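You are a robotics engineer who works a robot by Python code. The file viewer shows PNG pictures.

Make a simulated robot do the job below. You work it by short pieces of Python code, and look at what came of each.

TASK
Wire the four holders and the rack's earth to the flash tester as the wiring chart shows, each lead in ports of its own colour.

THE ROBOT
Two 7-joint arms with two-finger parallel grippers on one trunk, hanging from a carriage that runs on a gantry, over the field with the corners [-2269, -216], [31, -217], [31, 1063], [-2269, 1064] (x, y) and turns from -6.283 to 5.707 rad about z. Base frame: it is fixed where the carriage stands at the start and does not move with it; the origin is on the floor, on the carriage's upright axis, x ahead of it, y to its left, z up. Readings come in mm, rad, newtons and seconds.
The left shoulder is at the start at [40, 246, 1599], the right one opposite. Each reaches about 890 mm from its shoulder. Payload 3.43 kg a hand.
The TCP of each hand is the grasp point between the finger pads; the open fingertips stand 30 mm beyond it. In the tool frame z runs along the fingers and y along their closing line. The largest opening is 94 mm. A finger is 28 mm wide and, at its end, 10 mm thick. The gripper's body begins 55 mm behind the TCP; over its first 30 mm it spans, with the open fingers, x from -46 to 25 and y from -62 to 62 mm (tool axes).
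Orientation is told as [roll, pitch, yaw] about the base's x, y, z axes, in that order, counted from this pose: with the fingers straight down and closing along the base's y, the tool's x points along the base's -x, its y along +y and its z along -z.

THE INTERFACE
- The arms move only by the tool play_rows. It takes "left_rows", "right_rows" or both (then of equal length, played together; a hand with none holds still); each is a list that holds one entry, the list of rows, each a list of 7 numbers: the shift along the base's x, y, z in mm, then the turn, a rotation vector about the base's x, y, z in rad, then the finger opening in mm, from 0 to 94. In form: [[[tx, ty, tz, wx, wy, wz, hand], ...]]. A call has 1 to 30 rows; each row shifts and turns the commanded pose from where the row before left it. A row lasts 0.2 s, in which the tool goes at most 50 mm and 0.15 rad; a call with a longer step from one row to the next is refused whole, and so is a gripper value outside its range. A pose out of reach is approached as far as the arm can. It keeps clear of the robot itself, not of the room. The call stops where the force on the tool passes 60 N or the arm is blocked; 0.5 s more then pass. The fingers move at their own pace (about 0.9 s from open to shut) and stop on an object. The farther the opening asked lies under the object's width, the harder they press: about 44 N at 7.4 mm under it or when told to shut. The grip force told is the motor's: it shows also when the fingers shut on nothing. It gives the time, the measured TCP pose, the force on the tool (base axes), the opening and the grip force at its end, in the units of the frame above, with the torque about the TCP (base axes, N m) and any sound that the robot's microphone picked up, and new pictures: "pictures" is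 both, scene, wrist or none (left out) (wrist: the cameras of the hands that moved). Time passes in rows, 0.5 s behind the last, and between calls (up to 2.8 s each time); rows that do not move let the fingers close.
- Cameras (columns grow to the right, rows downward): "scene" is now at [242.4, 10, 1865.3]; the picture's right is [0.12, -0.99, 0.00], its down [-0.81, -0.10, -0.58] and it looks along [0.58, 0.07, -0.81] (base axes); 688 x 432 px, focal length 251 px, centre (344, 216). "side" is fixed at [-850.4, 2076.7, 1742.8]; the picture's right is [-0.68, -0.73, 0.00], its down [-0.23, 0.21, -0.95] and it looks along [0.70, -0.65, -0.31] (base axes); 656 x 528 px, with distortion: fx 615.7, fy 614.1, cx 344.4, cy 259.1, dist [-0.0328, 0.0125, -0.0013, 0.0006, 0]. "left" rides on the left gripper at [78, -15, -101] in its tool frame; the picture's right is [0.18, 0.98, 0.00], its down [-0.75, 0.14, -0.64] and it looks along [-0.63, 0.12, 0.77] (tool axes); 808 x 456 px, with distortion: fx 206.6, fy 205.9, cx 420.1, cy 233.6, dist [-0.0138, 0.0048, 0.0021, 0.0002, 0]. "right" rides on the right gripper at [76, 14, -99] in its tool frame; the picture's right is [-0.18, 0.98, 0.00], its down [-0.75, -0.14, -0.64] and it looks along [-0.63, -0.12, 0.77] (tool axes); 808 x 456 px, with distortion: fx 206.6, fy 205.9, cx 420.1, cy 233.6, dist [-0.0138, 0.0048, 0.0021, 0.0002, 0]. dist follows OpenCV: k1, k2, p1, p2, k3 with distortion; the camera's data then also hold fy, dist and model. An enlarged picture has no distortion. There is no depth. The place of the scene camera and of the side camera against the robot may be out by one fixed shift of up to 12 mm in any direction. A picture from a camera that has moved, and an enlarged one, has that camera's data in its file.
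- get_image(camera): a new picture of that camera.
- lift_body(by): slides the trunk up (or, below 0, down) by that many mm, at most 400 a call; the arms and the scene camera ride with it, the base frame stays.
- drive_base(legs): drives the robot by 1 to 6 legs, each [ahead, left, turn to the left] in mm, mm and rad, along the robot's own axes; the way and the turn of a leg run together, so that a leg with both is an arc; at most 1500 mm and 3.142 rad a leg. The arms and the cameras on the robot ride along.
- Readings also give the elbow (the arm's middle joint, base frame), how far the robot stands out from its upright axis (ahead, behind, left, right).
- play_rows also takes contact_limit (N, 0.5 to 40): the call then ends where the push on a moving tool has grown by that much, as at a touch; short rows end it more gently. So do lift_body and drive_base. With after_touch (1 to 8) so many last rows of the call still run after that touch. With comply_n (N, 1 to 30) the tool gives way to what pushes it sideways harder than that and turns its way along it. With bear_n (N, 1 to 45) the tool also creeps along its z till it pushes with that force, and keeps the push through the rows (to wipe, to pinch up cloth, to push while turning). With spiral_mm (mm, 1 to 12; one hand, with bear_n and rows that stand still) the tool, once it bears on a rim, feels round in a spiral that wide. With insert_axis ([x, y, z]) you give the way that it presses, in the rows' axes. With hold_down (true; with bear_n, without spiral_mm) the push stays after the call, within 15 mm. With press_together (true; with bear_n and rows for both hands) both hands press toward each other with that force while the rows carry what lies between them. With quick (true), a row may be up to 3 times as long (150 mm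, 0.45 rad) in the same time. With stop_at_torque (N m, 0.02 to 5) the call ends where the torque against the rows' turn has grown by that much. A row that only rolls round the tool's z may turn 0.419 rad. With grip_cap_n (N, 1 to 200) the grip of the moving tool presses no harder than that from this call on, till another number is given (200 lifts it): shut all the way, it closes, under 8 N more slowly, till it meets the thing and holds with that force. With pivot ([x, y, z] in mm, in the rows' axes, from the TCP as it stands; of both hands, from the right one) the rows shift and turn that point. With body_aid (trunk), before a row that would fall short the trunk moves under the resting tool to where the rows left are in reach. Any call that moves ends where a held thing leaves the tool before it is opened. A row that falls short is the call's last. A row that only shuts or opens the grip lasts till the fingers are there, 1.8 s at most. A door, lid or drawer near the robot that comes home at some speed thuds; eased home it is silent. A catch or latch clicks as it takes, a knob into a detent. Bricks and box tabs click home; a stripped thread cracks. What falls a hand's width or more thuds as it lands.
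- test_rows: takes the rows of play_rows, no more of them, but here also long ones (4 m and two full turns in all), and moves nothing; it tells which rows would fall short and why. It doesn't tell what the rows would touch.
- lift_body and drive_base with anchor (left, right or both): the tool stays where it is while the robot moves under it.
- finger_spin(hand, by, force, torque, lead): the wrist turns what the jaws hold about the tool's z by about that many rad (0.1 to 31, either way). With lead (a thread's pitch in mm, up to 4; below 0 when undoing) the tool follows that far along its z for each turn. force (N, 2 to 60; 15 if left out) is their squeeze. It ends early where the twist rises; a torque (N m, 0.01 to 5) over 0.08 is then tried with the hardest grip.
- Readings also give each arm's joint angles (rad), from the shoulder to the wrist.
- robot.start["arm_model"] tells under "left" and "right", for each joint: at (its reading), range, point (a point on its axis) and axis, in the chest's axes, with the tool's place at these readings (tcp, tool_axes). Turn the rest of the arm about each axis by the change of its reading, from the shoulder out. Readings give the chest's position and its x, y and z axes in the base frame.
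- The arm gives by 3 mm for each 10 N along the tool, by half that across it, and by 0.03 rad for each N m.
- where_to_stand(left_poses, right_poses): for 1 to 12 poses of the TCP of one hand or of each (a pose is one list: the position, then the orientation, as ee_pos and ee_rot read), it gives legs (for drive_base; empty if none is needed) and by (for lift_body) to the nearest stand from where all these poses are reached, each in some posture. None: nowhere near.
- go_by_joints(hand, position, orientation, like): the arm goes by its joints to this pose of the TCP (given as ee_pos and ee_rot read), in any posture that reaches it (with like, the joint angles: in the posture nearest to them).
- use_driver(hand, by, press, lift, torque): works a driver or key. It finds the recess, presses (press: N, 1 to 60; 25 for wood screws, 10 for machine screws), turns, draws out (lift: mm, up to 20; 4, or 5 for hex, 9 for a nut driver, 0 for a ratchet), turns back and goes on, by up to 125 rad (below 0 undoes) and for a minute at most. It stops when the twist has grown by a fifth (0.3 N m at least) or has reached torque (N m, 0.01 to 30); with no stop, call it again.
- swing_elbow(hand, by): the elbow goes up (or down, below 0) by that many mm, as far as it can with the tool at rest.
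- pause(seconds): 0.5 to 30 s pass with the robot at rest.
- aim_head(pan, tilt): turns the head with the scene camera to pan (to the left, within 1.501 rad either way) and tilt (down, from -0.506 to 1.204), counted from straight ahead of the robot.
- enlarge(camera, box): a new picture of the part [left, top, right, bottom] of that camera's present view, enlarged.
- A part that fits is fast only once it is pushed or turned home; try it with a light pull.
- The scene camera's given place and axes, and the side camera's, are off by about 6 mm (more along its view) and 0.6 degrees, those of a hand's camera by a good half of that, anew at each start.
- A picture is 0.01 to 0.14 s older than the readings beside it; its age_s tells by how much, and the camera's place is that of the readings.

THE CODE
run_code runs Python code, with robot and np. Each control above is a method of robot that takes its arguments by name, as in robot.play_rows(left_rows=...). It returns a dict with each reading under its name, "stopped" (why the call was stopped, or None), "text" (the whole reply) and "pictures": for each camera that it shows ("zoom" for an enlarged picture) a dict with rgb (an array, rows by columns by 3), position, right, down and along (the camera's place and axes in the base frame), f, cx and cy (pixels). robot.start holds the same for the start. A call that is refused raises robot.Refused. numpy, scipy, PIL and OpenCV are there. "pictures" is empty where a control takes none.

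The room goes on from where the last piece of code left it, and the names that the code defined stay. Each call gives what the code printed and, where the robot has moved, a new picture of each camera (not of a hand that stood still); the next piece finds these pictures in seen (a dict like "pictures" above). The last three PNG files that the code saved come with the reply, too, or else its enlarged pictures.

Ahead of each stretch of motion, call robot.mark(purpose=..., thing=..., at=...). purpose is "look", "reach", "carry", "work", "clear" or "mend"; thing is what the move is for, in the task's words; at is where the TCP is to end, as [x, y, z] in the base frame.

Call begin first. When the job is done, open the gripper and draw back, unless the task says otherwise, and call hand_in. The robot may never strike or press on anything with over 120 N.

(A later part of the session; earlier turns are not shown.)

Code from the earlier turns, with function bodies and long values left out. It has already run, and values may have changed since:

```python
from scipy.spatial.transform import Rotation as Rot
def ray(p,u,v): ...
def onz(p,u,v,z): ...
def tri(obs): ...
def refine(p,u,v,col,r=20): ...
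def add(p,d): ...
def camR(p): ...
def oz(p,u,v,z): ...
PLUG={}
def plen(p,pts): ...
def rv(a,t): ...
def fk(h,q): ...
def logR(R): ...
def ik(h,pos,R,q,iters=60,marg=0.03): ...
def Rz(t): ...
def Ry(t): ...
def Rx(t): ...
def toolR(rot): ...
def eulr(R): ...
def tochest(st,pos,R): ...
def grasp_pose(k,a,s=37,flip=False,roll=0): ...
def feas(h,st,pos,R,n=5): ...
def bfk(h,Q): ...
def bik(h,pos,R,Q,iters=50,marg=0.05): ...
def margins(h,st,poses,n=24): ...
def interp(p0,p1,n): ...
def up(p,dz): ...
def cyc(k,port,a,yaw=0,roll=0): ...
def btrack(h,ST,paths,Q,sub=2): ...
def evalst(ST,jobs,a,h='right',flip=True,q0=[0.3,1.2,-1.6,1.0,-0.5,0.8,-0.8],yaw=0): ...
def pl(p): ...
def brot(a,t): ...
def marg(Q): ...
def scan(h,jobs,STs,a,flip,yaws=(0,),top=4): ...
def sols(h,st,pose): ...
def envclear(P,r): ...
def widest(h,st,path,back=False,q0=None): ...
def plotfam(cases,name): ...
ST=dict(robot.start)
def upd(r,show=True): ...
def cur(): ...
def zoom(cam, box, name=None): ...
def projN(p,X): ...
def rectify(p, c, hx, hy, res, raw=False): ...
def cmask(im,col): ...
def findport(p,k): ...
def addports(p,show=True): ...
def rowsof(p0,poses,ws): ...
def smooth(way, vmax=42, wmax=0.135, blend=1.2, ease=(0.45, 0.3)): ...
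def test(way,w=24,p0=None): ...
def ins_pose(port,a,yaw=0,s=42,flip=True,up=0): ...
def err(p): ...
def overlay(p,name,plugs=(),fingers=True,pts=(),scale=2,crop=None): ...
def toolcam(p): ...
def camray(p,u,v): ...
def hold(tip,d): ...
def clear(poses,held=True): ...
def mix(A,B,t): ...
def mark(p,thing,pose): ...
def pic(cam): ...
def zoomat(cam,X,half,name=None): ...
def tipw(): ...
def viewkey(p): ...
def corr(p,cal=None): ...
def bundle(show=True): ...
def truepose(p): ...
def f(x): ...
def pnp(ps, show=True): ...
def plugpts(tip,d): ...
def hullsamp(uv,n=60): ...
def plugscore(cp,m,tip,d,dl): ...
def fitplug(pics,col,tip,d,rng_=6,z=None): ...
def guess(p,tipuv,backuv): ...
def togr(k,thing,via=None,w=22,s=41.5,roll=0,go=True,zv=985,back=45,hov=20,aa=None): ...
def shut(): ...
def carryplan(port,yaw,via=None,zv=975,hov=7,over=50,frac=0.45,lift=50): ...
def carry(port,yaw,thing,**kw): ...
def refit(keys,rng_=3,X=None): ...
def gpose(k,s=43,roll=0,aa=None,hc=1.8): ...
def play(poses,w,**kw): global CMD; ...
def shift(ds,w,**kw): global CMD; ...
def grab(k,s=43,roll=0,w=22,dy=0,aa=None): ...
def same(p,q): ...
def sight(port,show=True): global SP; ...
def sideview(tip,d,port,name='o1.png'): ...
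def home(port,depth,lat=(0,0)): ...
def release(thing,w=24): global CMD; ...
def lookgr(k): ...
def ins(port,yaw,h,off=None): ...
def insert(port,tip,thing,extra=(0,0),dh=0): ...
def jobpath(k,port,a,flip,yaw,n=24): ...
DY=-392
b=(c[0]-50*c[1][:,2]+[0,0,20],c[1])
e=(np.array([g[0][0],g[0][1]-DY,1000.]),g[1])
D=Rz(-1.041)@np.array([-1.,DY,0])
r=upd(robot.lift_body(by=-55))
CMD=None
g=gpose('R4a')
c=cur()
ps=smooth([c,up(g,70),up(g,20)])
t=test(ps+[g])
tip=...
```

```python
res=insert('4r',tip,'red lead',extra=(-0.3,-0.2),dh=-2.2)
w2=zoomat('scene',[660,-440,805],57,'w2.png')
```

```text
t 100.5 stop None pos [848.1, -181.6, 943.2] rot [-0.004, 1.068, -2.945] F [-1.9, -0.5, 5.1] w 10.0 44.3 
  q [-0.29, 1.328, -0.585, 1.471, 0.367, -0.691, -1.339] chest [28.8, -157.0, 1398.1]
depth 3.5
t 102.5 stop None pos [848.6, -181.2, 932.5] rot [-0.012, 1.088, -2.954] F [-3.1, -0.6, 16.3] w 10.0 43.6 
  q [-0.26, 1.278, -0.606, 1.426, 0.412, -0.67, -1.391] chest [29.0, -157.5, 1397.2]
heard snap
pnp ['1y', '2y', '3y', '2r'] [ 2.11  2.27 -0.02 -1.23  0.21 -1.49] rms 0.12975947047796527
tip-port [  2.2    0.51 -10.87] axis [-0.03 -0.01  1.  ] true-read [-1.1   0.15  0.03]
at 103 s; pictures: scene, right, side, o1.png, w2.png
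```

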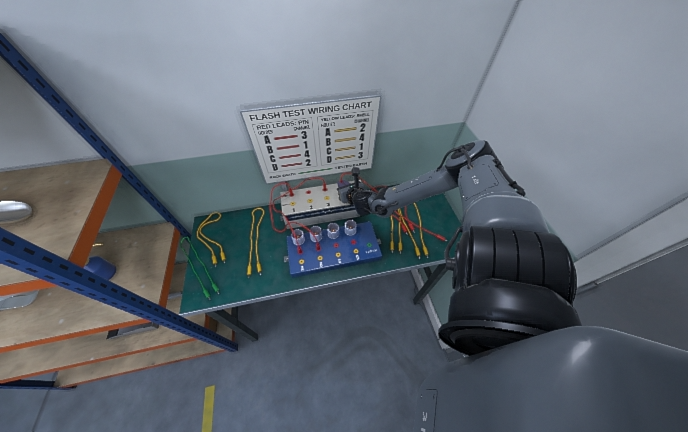

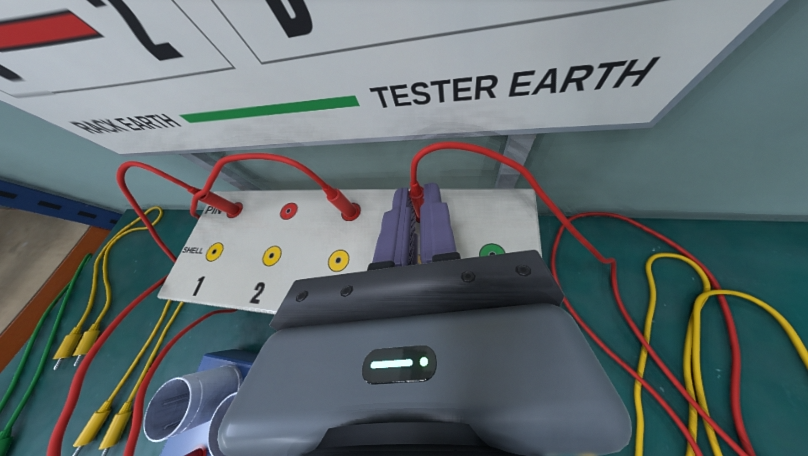

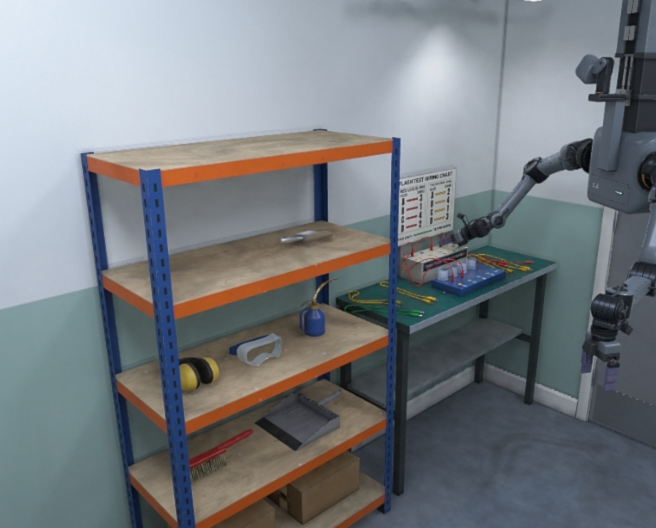

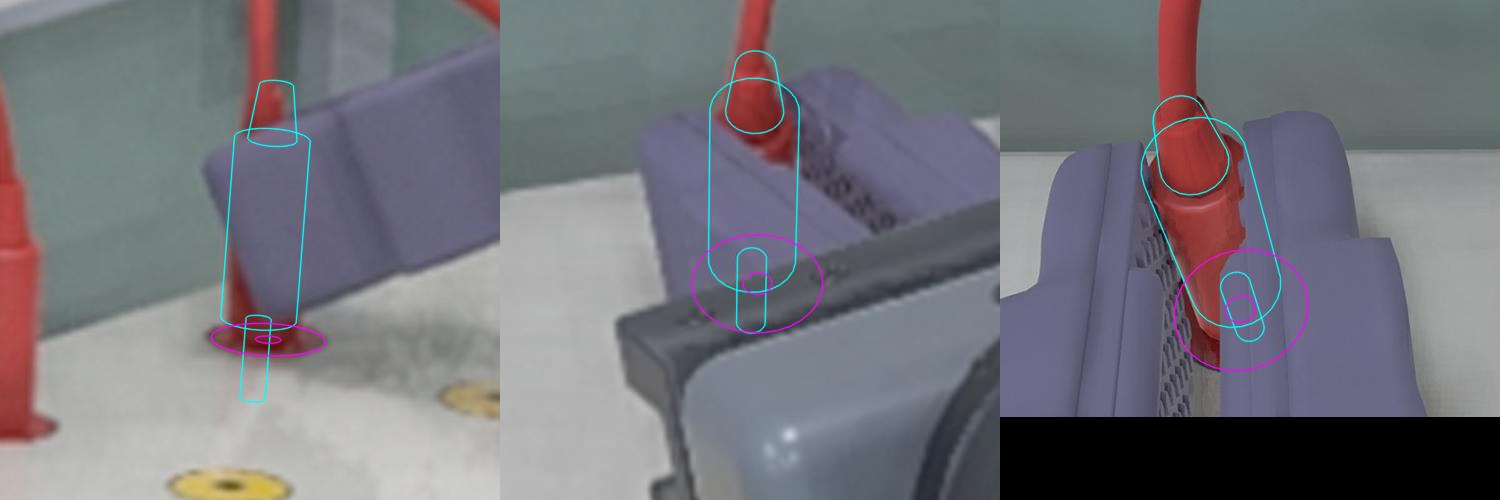

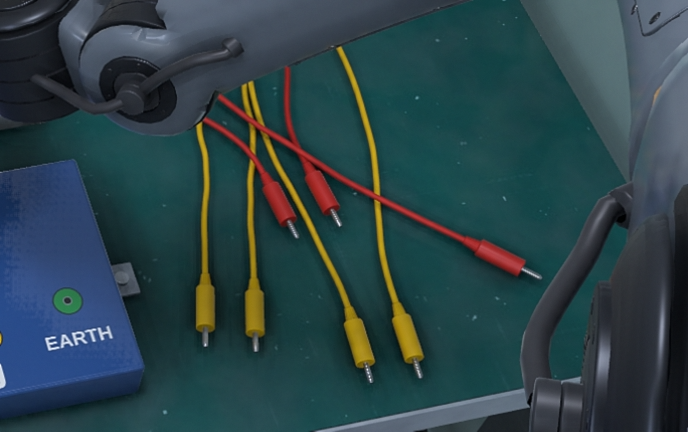

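```python
r=release('red lead')
PLUG['R4b']=fitplug([w2],'r',*guess(w2,(541,277),(467,242)),3)
zoom('right',[365,160,475,230],'w1.png')
g=togr('R4b','red lead',via=[680,-380,1000],s=43,back=60)
if g is not None: print(ST['right_elbow']); A,B=lookgr('R4b')
w3=zoomat('side',[860,-70,915],55,'w3.png')
```

```text
t 103.5 stop None pos [846.9, -181.7, 930.9] rot [-0.005, 1.066, -2.947] F [0.1, 0.5, 0.8] w 24.2 0.1 
  q [-0.265, 1.288, -0.599, 1.436, 0.379, -0.674, -1.372] chest [28.8, -156.1, 1397.3]
plug [ 586.32 -550.27  804.7 ] deg 44.1 score 0.71
17 {'bench': (23, 14), 'tester': (52, 0)} every row is in reach
t 107.6 stop None pos [619.7, -517.9, 853.7] rot [-0.001, -0.53, -2.373] F [-0.2, 0.3, 0.2] w 22.2 0.0 
  q [-0.585, 1.3, -0.33, 1.002, -1.161, 0.098, -1.874] chest [28.8, -157.3, 1396.5]
(array([0.4 , 0.47, 0.22]), array([-3.83,  5.2 , -0.73]))
[527.1, -437.9, 1296.8]
hand plug [ 586.9  -549.56  804.7 ] deg 43.5 score 0.75
scene plug [ 586.83 -550.48  804.7 ] deg 46.0 score 0.31
at 108 s; pictures: scene, right, side, w1.png, o1.png, w3.png
```

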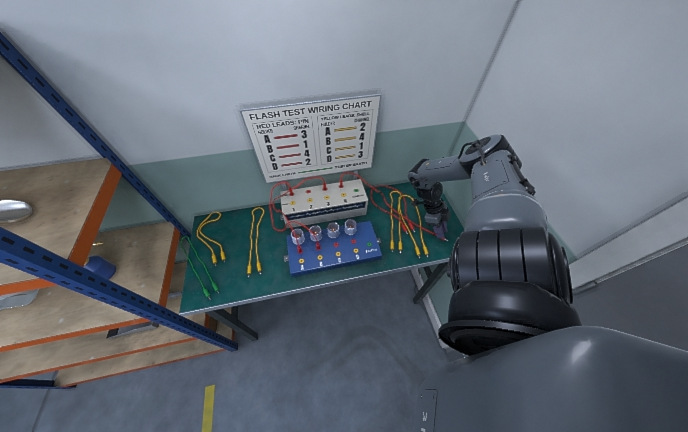

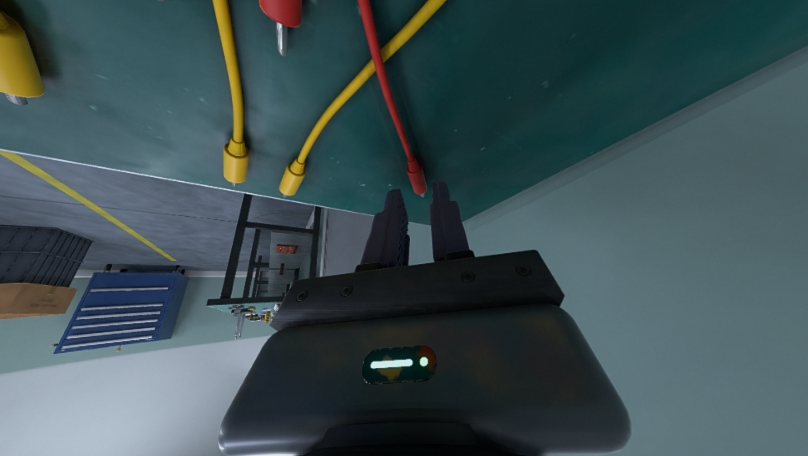

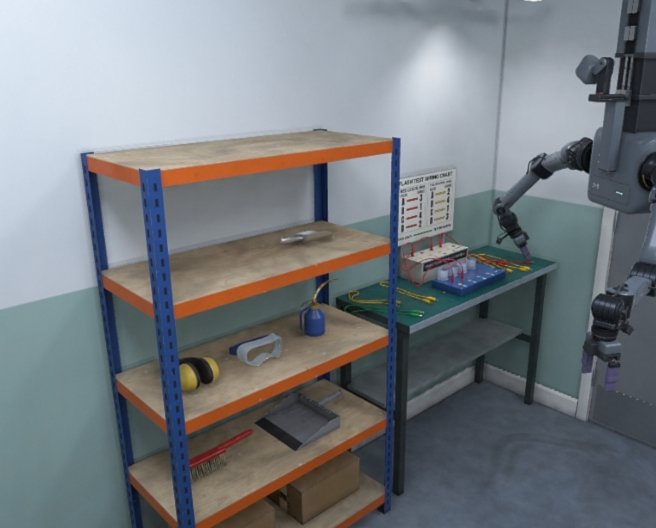

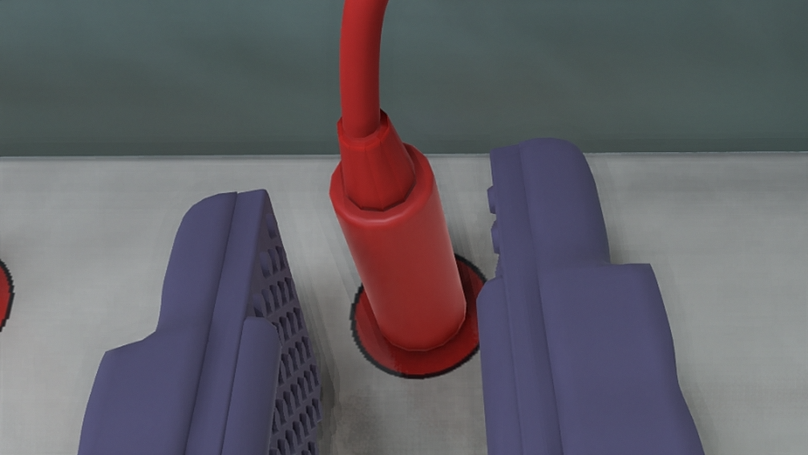

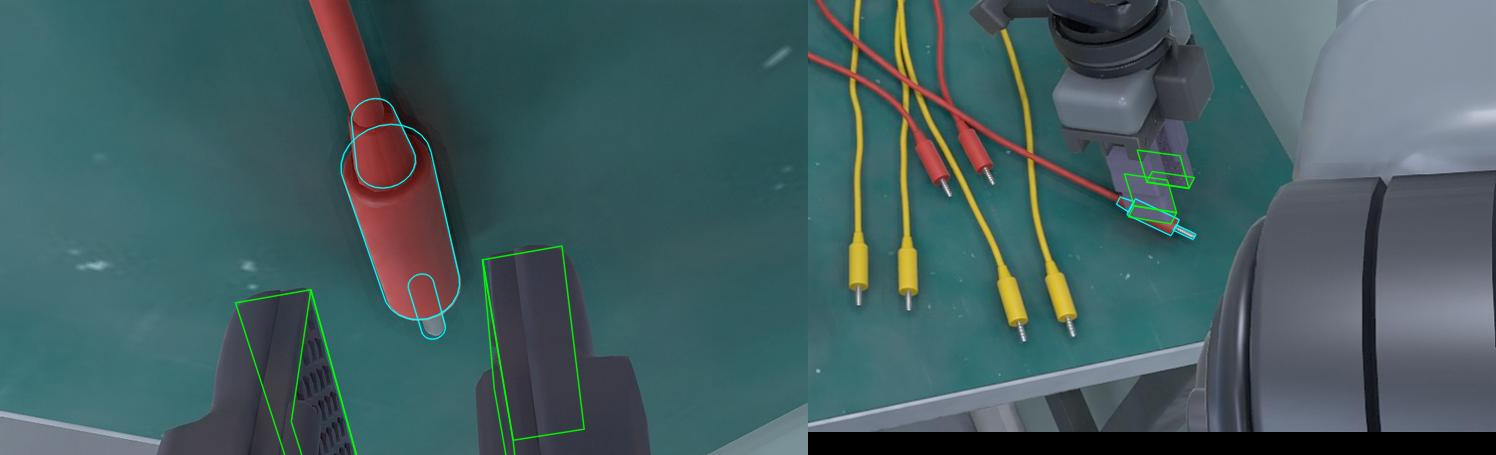

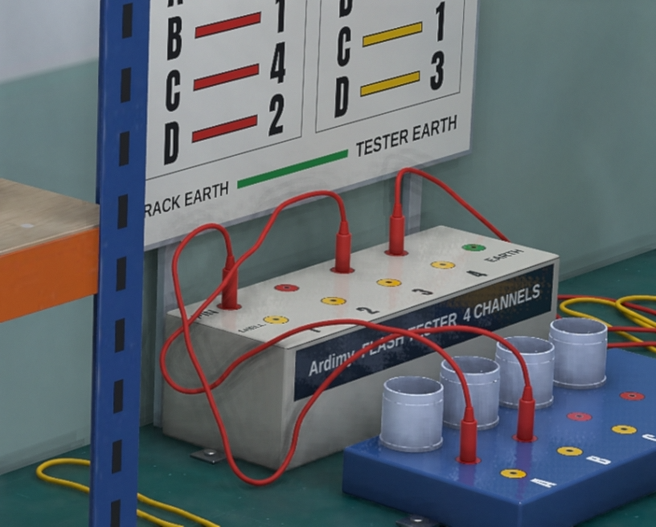

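```python
if grab('R4b'):
    out=carry('Cr',0.1,'red lead',via=[620,-340,950],frac=0.45,hov=8,over=60)
    if out: tip,d=out; print(ST['right_elbow'])
```

```text
plug [ 586.82 -549.61  804.7 ] deg 43.5 score 0.75
t 110.3 stop stopped in row 11 (right hand): the force on the tool changed by as much as was asked; the commanded pose now lies on the row's line, as far along as the tool got pos [620.6, -517.5, 833.1] rot [0.0, -0.528, -2.373] F [0.0, 0.2, 0.2] w 22.1 0.1 
  q [-0.435, 1.229, -0.414, 0.883, -1.183, 0.047, -1.95] chest [29.0, -157.2, 1396.4]
err (array([ 0.9 ,  0.64, -0.38]), array([-3.05,  3.17,  4.6 ]))
t 111.3 stop None pos [620.5, -517.4, 833.1] rot [0.0, -0.528, -2.373] F [0.6, -0.5, -0.3] w 10.3 44.0 
  q [-0.435, 1.229, -0.414, 0.883, -1.183, 0.047, -1.95] chest [28.9, -157.2, 1396.5]
Cr 0.1 17 {'rack': (43, 12), 'holders': (28, 12)} every row is in reach
t 115.9 stop None pos [615.3, -110.7, 889.6] rot [-0.011, 1.066, -3.049] F [0.6, 0.1, -0.4] w 10.3 43.6 
  q [-0.264, 0.77, -0.738, 1.724, 1.319, -0.873, -2.389] chest [28.9, -157.2, 1396.1]
(array([-2.57,  0.39,  1.42]), array([ 5.97, -6.18,  2.2 ]))
pnp ['Eg', 'Dr', 'Ay', 'By'] [ 1.54  2.97  0.7  -1.19  0.84  0.16] rms 0.06816868098714568
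tip-port [-3.28 -0.46  7.26] axis [-0.01 -0.    1.  ] true-read [-1.95 -0.62 -2.33]
[429.9, -393.8, 1140.6]
at 116 s; pictures: scene, right, side, w1.png, o1.png
```

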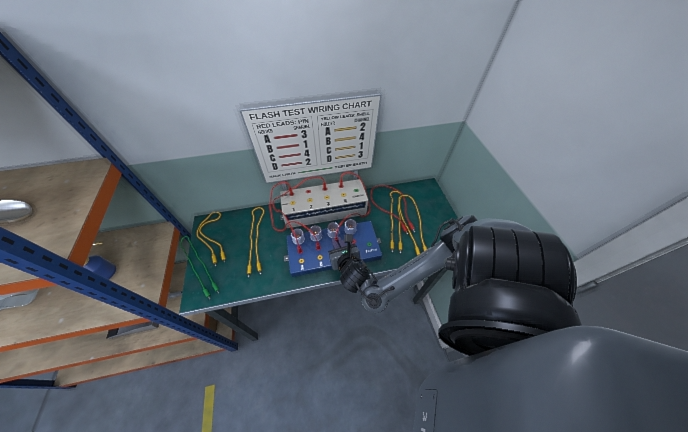

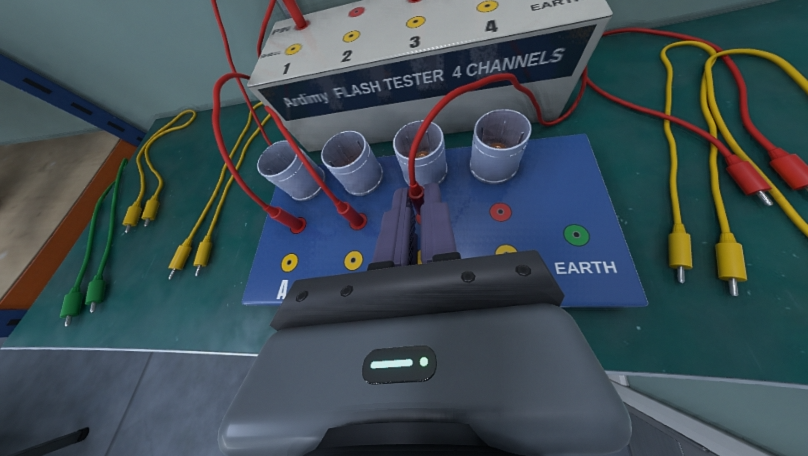

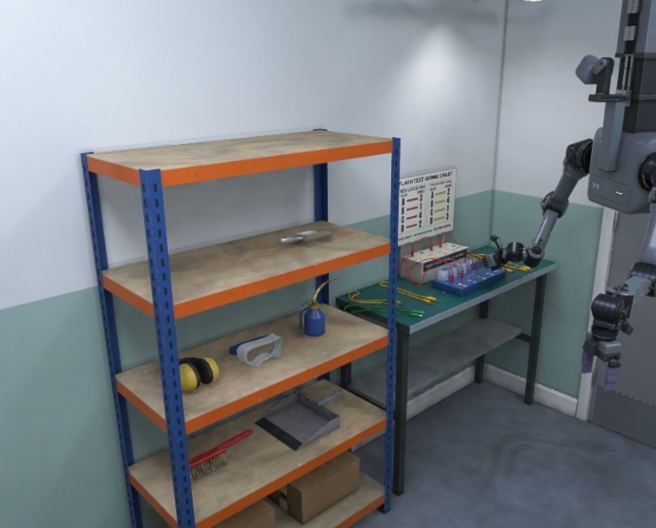

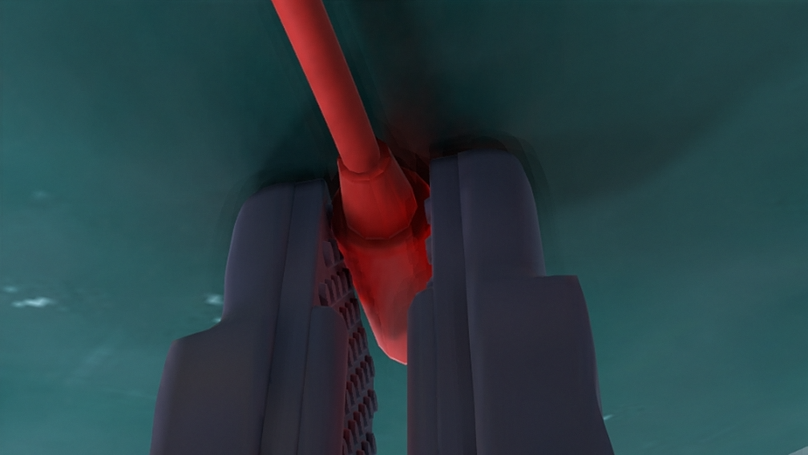

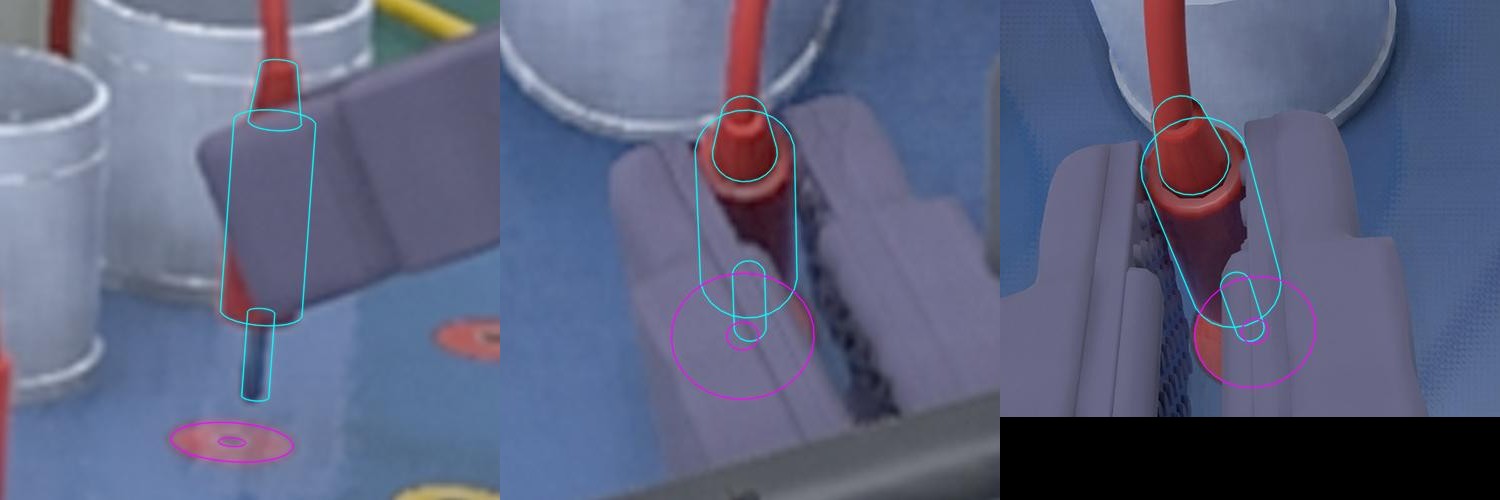

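```python
res=insert('Cr',tip,'red lead')
w2=zoomat('scene',[680,-400,805],57,'w2.png')
```

```text
t 117.8 stop stopped in row 7 (right hand): the force on the tool changed by as much as was asked; the commanded pose now lies on the row's line, as far along as the tool got pos [619.1, -111.0, 880.0] rot [-0.011, 1.066, -3.051] F [-0.6, 0.8, 0.7] w 10.3 43.9 
  q [-0.258, 0.766, -0.735, 1.695, 1.283, -0.866, -2.349] chest [28.9, -157.1, 1396.0]
depth 2.3
t 120.0 stop None pos [620.4, -110.4, 867.0] rot [-0.014, 1.074, -3.054] F [-3.3, 0.9, 11.7] w 10.3 44.1 
  q [-0.248, 0.738, -0.744, 1.635, 1.26, -0.833, -2.313] chest [29.2, -157.1, 1396.1]
heard snap
pnp ['Eg', 'Dr', 'Ay', 'By'] [ 1.67  2.08 -0.29 -0.82  0.74 -0.08] rms 0.05483554050440672
tip-port [  2.23   0.28 -13.56] axis [-0.01 -0.01  1.  ] true-read [-1.95 -0.4  -0.82]
at 120 s; pictures: scene, right, side, o1.png, w2.png
```

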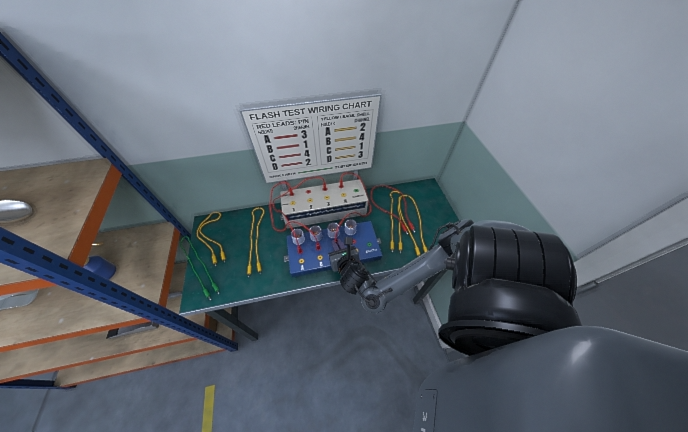

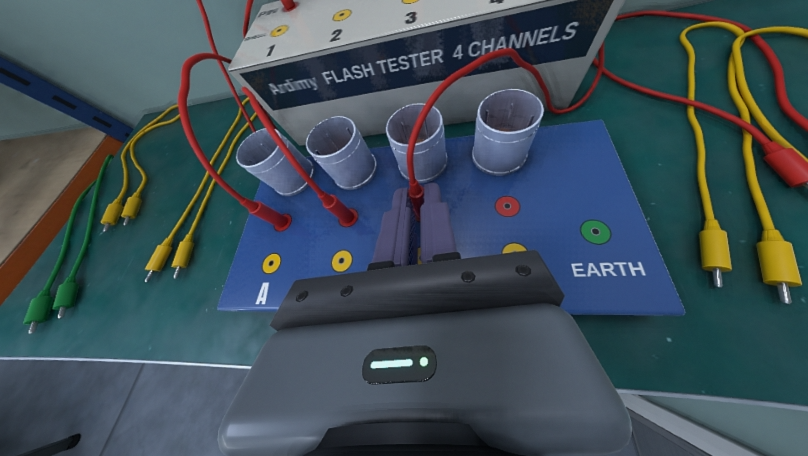

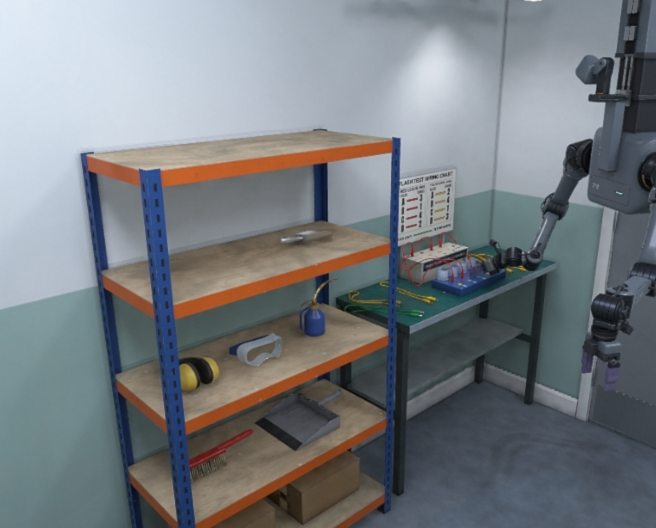

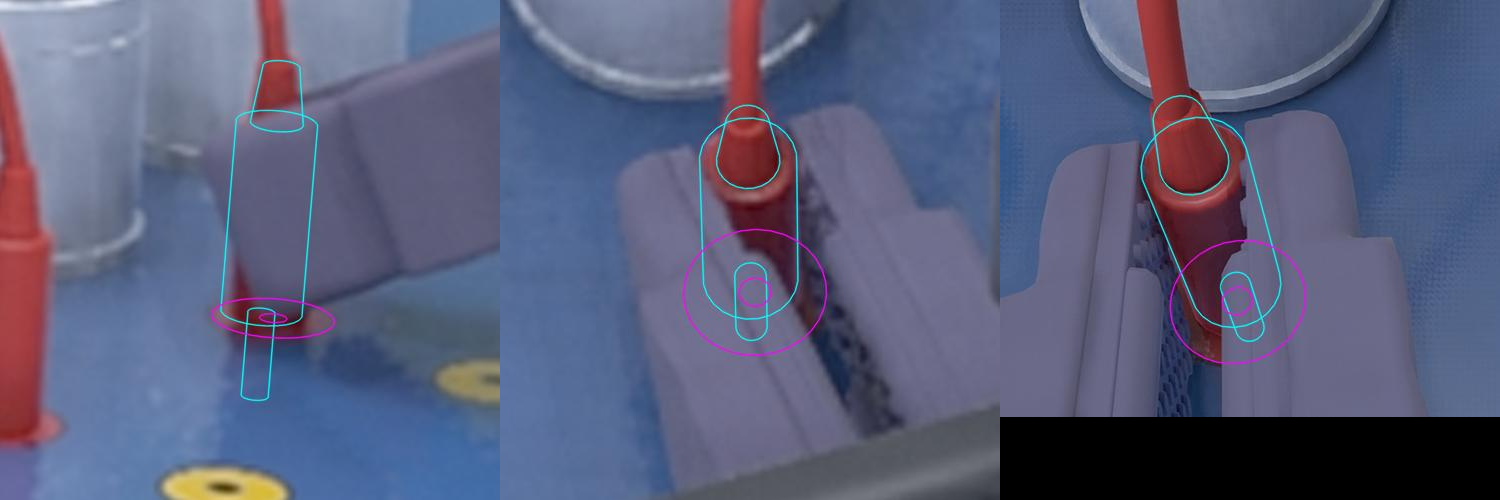

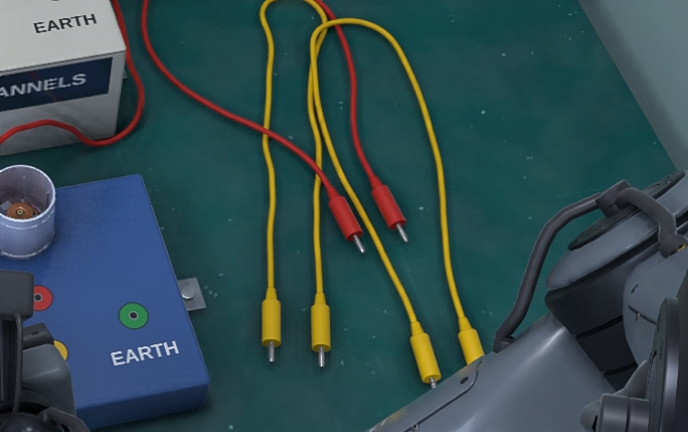

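```python
r=release('red lead')
zoom('right',[365,160,475,230],'w1.png')
for k in ('Y4a','Y3a','Y3b','R3a','R3b'): print(k,PLUG[k][0],end=' '); PLUG[k]=fitplug([w2],k[0].lower(),*PLUG[k],3)
g=togr('Y4a','yellow lead',via=[570,-270,955],s=43,back=50)
if g is not None: print(ST['right_elbow']); A,B=lookgr('Y4a')
```

```text
t 120.9 stop None pos [619.7, -111.8, 868.8] rot [-0.005, 1.068, -3.044] F [-0.1, 0.2, -0.5] w 24.3 0.1 
  q [-0.251, 0.745, -0.74, 1.644, 1.251, -0.845, -2.313] chest [29.0, -157.4, 1396.1]
Y4a [ 539.27 -411.03  804.7 ] plug [ 538.35 -410.67  804.7 ] deg -6.3 score 0.67
Y3a [ 585.1  -316.28  804.7 ] plug [ 584.56 -315.85  804.7 ] deg -18.7 score 0.68
Y3b [ 574.88 -346.63  804.7 ] plug [ 574.21 -346.41  804.7 ] deg -18.2 score 0.68
R3a [ 650.33 -403.03  804.7 ] plug [ 649.7  -403.06  804.7 ] deg 5.2 score 0.68
R3b [ 652.89 -434.72  804.7 ] plug [ 652.02 -434.25  804.7 ] deg 3.9 score 0.7
16 {'bench': (23, 13), 'rack': (55, 0)} every row is in reach
t 125.1 stop None pos [587.8, -415.1, 853.3] rot [0.006, -0.531, 3.029] F [0.2, -0.6, 0.0] w 22.5 0.1 
  q [-0.665, 1.218, -0.056, 1.063, -1.257, 0.344, -1.108] chest [29.0, -157.2, 1396.0]
(array([ 3.85,  0.59, -0.18]), array([-4.33,  7.93,  0.19]))
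[509.8, -448.9, 1282.5]
hand plug [ 541.71 -410.05  804.7 ] deg -7.1 score 0.72
scene plug [ 538.61 -410.39  804.7 ] deg -7.4 score 0.48
at 125 s; pictures: scene, right, side, w1.png, o1.png
```

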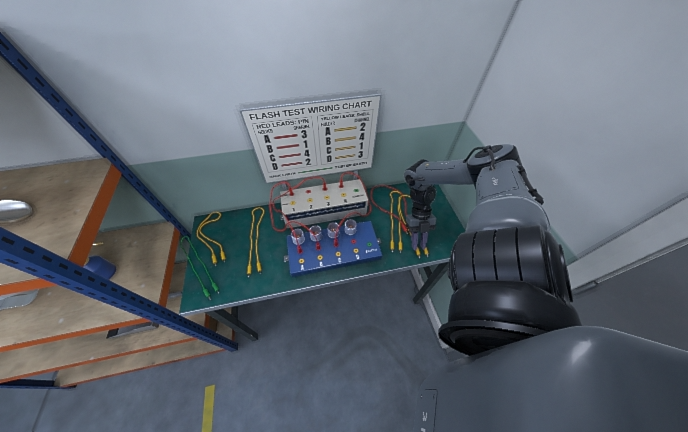

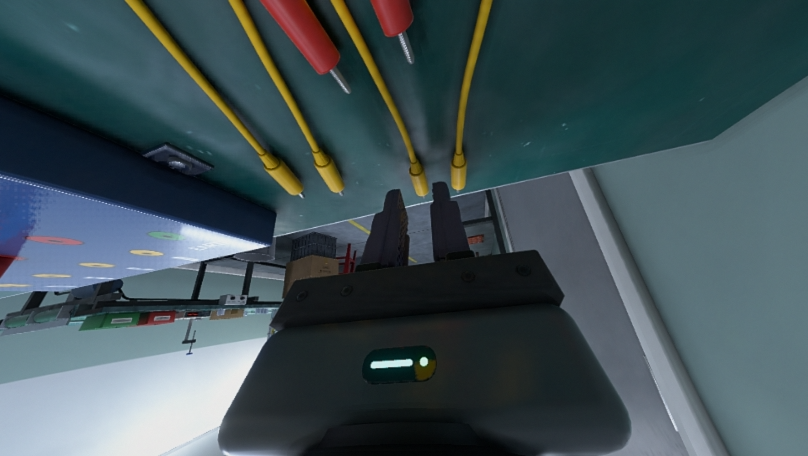

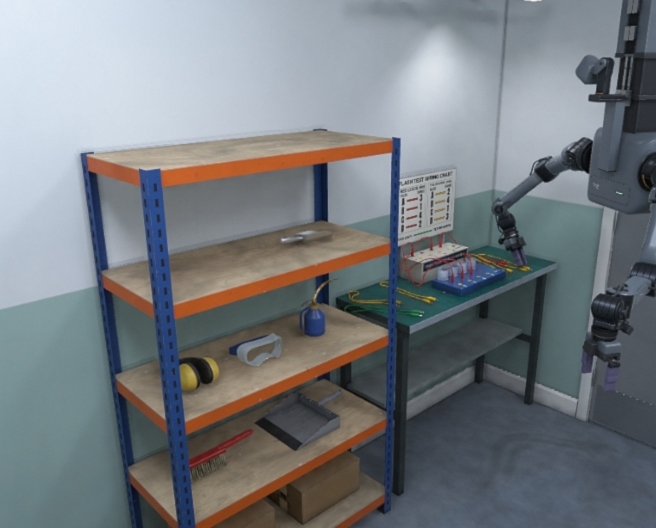

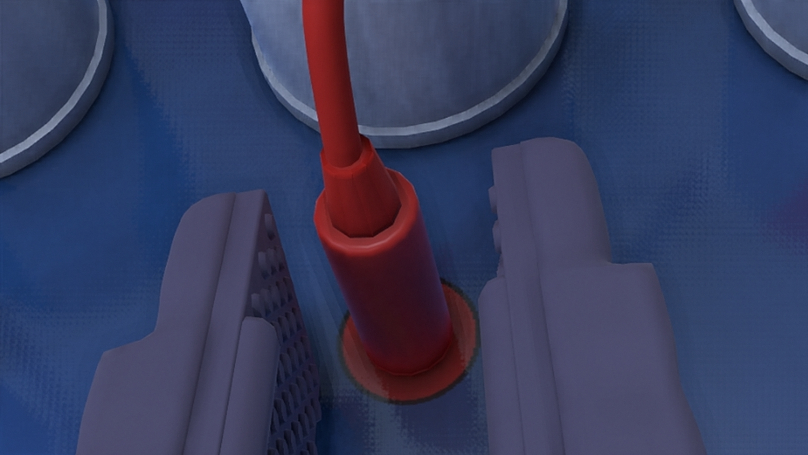

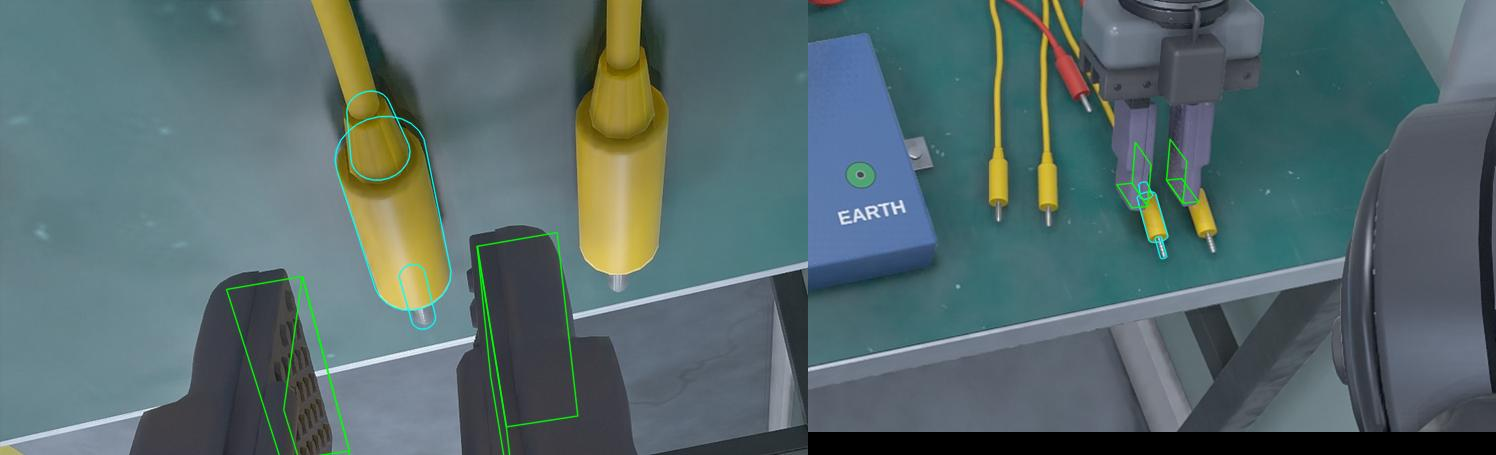

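```python
def play(poses,w,**kw):
    global CMD
    ws=w if isinstance(w,(list,np.ndarray)) else [w]*len(poses)
    c=cur()
    if CMD is None or np.linalg.norm(CMD[0]-c[0])>7 or Rot.from_matrix(CMD[1]@c[1].T).magnitude()>0.025: CMD=c
    p0=(0.45*CMD[0]+0.55*c[0],mix(CMD[1],c[1],0.5))
    r=upd(robot.play_rows(right_rows=[rowsof(p0,poses,ws)],**kw))
    CMD=cur() if r['stopped'] else poses[-1]
    return r
if grab('Y4a',s=42.5):
    out=carry('4y',0.15,'yellow lead',via=[690,-340,990],frac=0.45,hov=8,over=60,lift=70)
    if out: tip,d=out; print(ST['right_elbow'])
```

```text
plug [ 541.65 -410.02  804.7 ] deg -7.2 score 0.72
t 127.2 stop stopped in row 8 (right hand): the force on the tool changed by as much as was asked; the commanded pose now lies on the row's line, as far along as the tool got pos [584.1, -417.2, 834.4] rot [0.005, -0.522, 3.022] F [0.0, -0.3, 0.1] w 22.5 0.0 
  q [-0.56, 1.182, -0.152, 0.988, -1.244, 0.326, -1.14] chest [29.0, -156.5, 1396.0]
err (array([-0.9 , -0.52,  0.92]), array([-4.49, -1.08,  0.19]))
t 128.0 stop None pos [584.2, -417.1, 834.5] rot [0.005, -0.522, 3.022] F [0.4, 0.4, -0.9] w 10.3 44.1 
  q [-0.56, 1.182, -0.152, 0.988, -1.244, 0.326, -1.14] chest [29.1, -156.5, 1396.0]
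4y 0.15 17 {'tester': (42, 12)} every row is in reach
t 131.8 stop None pos [801.6, -177.7, 950.7] rot [-0.003, 1.06, -2.992] F [-0.2, 0.1, 0.7] w 10.0 44.1 
  q [-0.595, 0.922, 0.054, 1.653, 0.398, -0.717, -1.911] chest [29.7, -156.7, 1397.4]
(array([-0.36,  2.6 , -1.53]), array([ 1.56, -0.49,  2.21]))
pnp ['Tg', '1y', '2y', '3y', '2r'] [ 0.56  2.19 -0.29 -1.21 -0.76 -0.8 ] rms 0.1887303462388843
tip-port [-1.28  2.58  6.41] axis [-0.  0.  1.] true-read [-2.74  0.47 -0.07]
[449.6, -460.1, 1212.6]
at 132 s; pictures: scene, right, side, w1.png, o1.png
```

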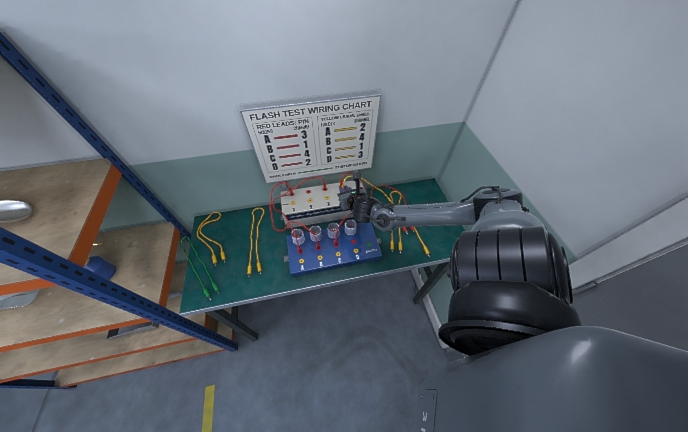

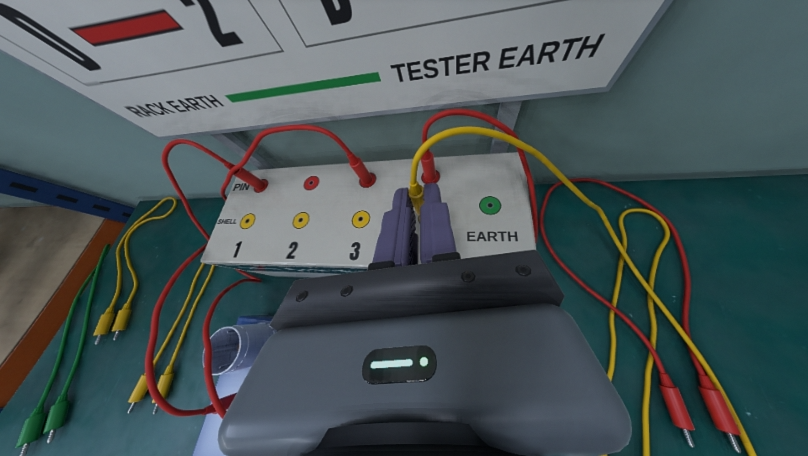

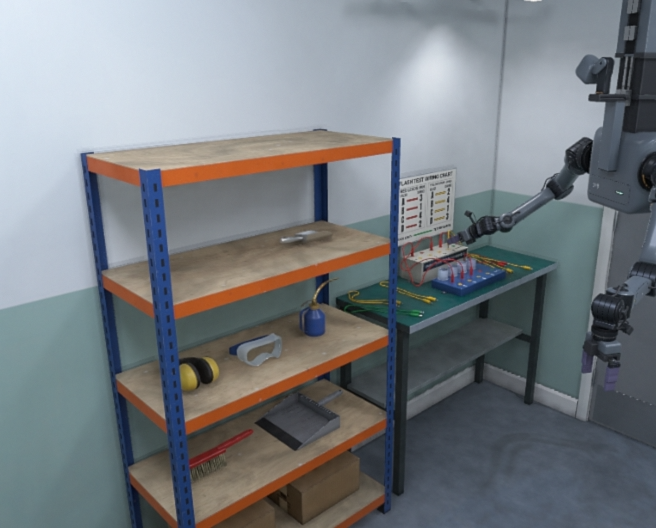

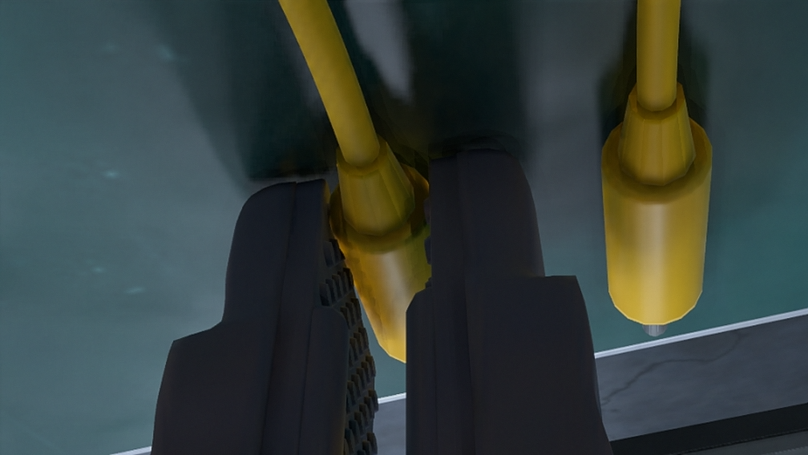

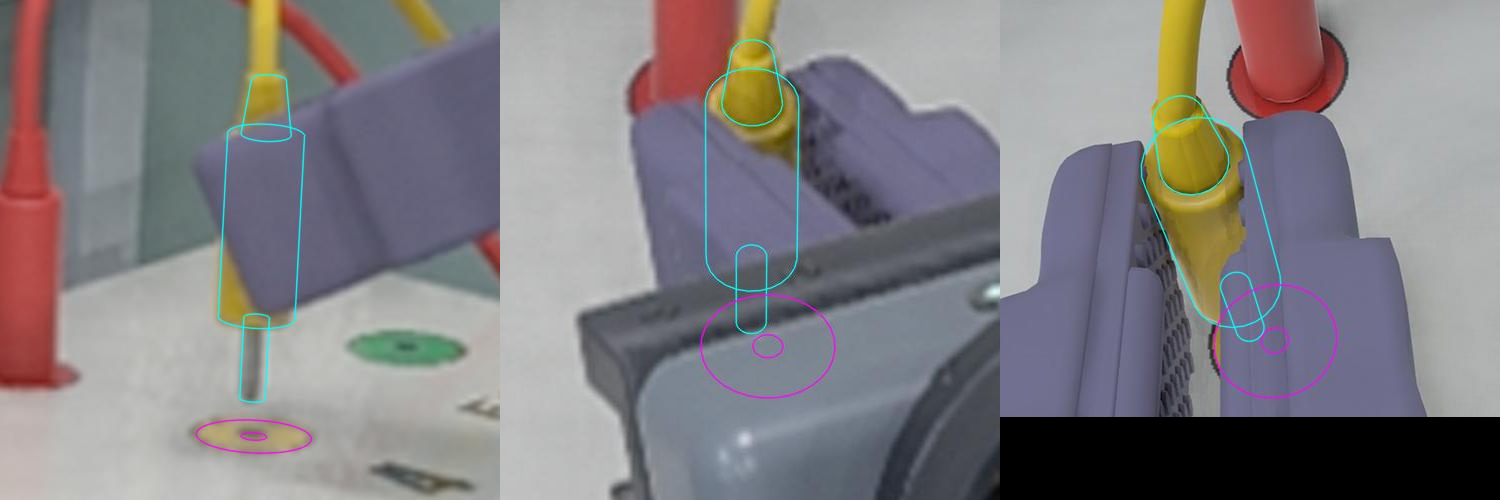

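```python
res=insert('4y',tip,'yellow lead',extra=(-0.2,0))
w2=zoomat('scene',[640,-420,805],57,'w2.png')
```

```text
t 133.9 stop stopped in row 8 (right hand): the force on the tool changed by as much as was asked; the commanded pose now lies on the row's line, as far along as the tool got pos [803.2, -181.4, 944.6] rot [-0.007, 1.057, -2.994] F [-1.1, 1.7, 0.5] w 10.0 44.0 
  q [-0.586, 0.918, 0.044, 1.627, 0.394, -0.695, -1.902] chest [29.6, -156.6, 1397.2]
depth -0.3
STOPPED SHALLOW
pnp ['Tg', '1y', '2y', '3y', '2r'] [ 0.87  1.64 -0.69 -0.64 -0.49  0.66] rms 0.14077439537551195
tip-port [ 0.95 -0.74 -0.94] axis [ 0. -0.  1.] true-read [-2.01  0.64 -1.28]
at 134 s; pictures: scene, right, side, o1.png, w2.png
```

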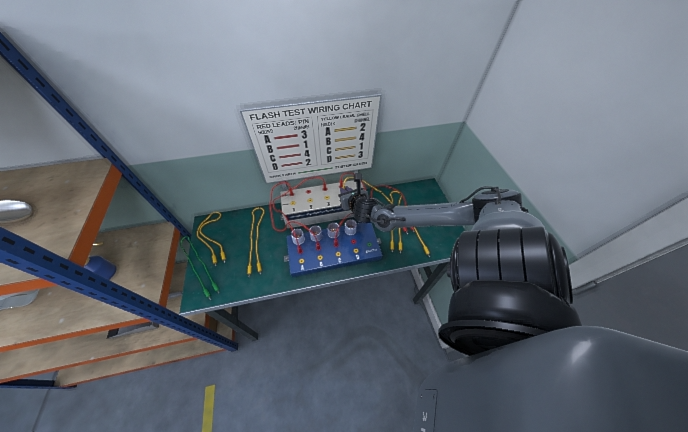

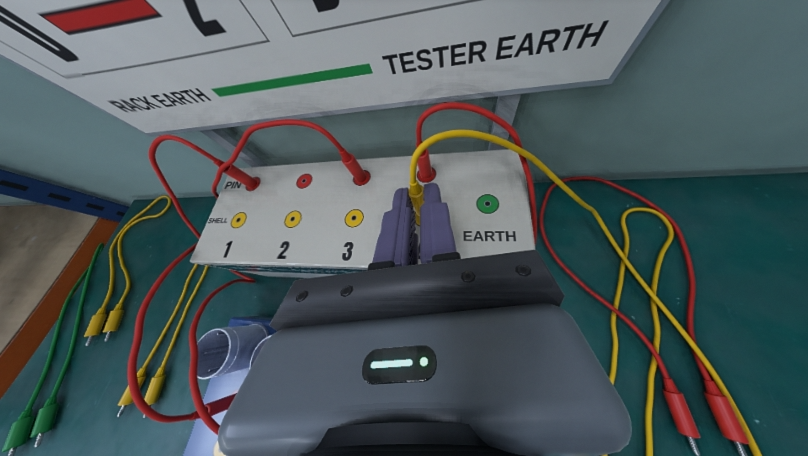

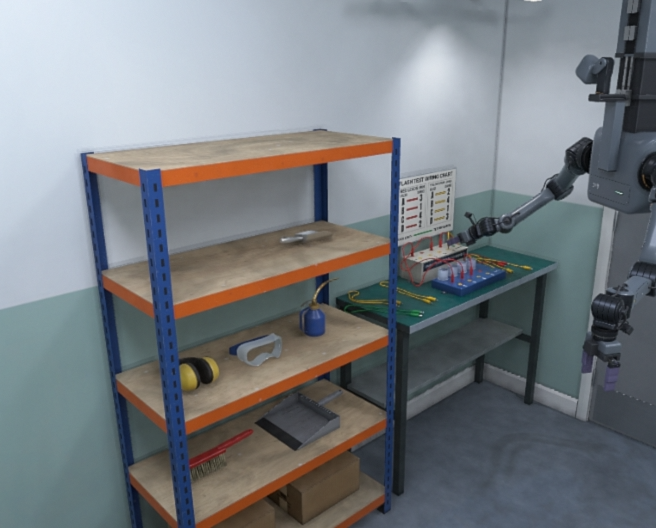

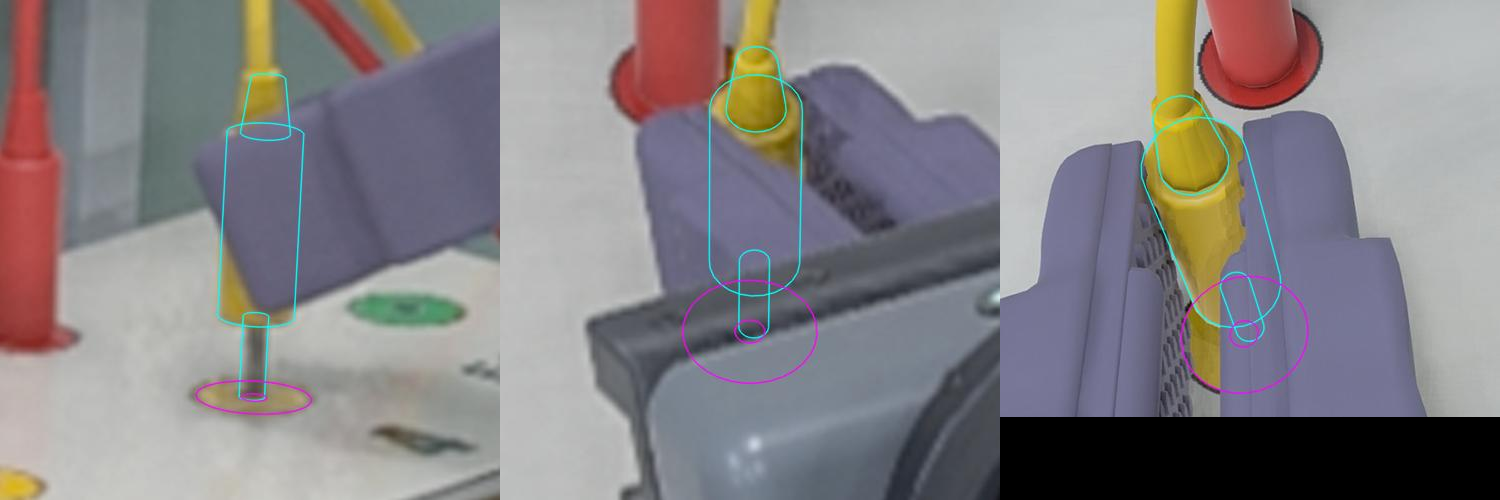

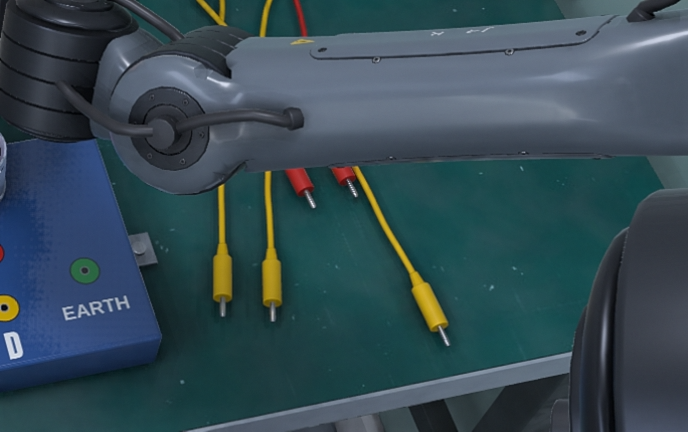

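```python
def retry(port,e):
    z0=cur()[0][2]
    r=shift([(e[0],e[1],0)]+[(0,0,-1.3)]*6,0,contact_limit=8); depth=z0-cur()[0][2]+0.5; print('depth',round(depth,1))
    if r['stopped'] and depth<2:
        print('STOPPED SHALLOW'); tip,d,_=sight(port); sideview(tip,d,port); return False
    return home(port,depth)
res=retry('4y',(-1.1,0.9))
```

```text
t 135.7 stop None pos [801.5, -181.6, 937.8] rot [-0.011, 1.065, -2.995] F [-0.6, 2.7, 4.3] w 10.0 44.1 
  q [-0.564, 0.909, 0.012, 1.606, 0.422, -0.679, -1.915] chest [30.0, -156.6, 1397.4]
depth 7.3
t 137.4 stop None pos [803.1, -181.1, 930.5] rot [-0.015, 1.08, -3.0] F [-5.0, 1.1, 18.8] w 10.0 44.2 
  q [-0.539, 0.897, -0.023, 1.578, 0.459, -0.658, -1.93] chest [29.8, -156.0, 1398.0]
heard snap
pnp ['Tg', '1y', '2y', '3y', '2r'] [ 0.72  2.3   0.16 -1.   -0.6   0.04] rms 0.16516216097872327
tip-port [  1.05   0.32 -13.66] axis [-0.02 -0.01  1.  ] true-read [-2.78  1.11 -0.54]
at 138 s; pictures: scene, right, side, o1.png
```

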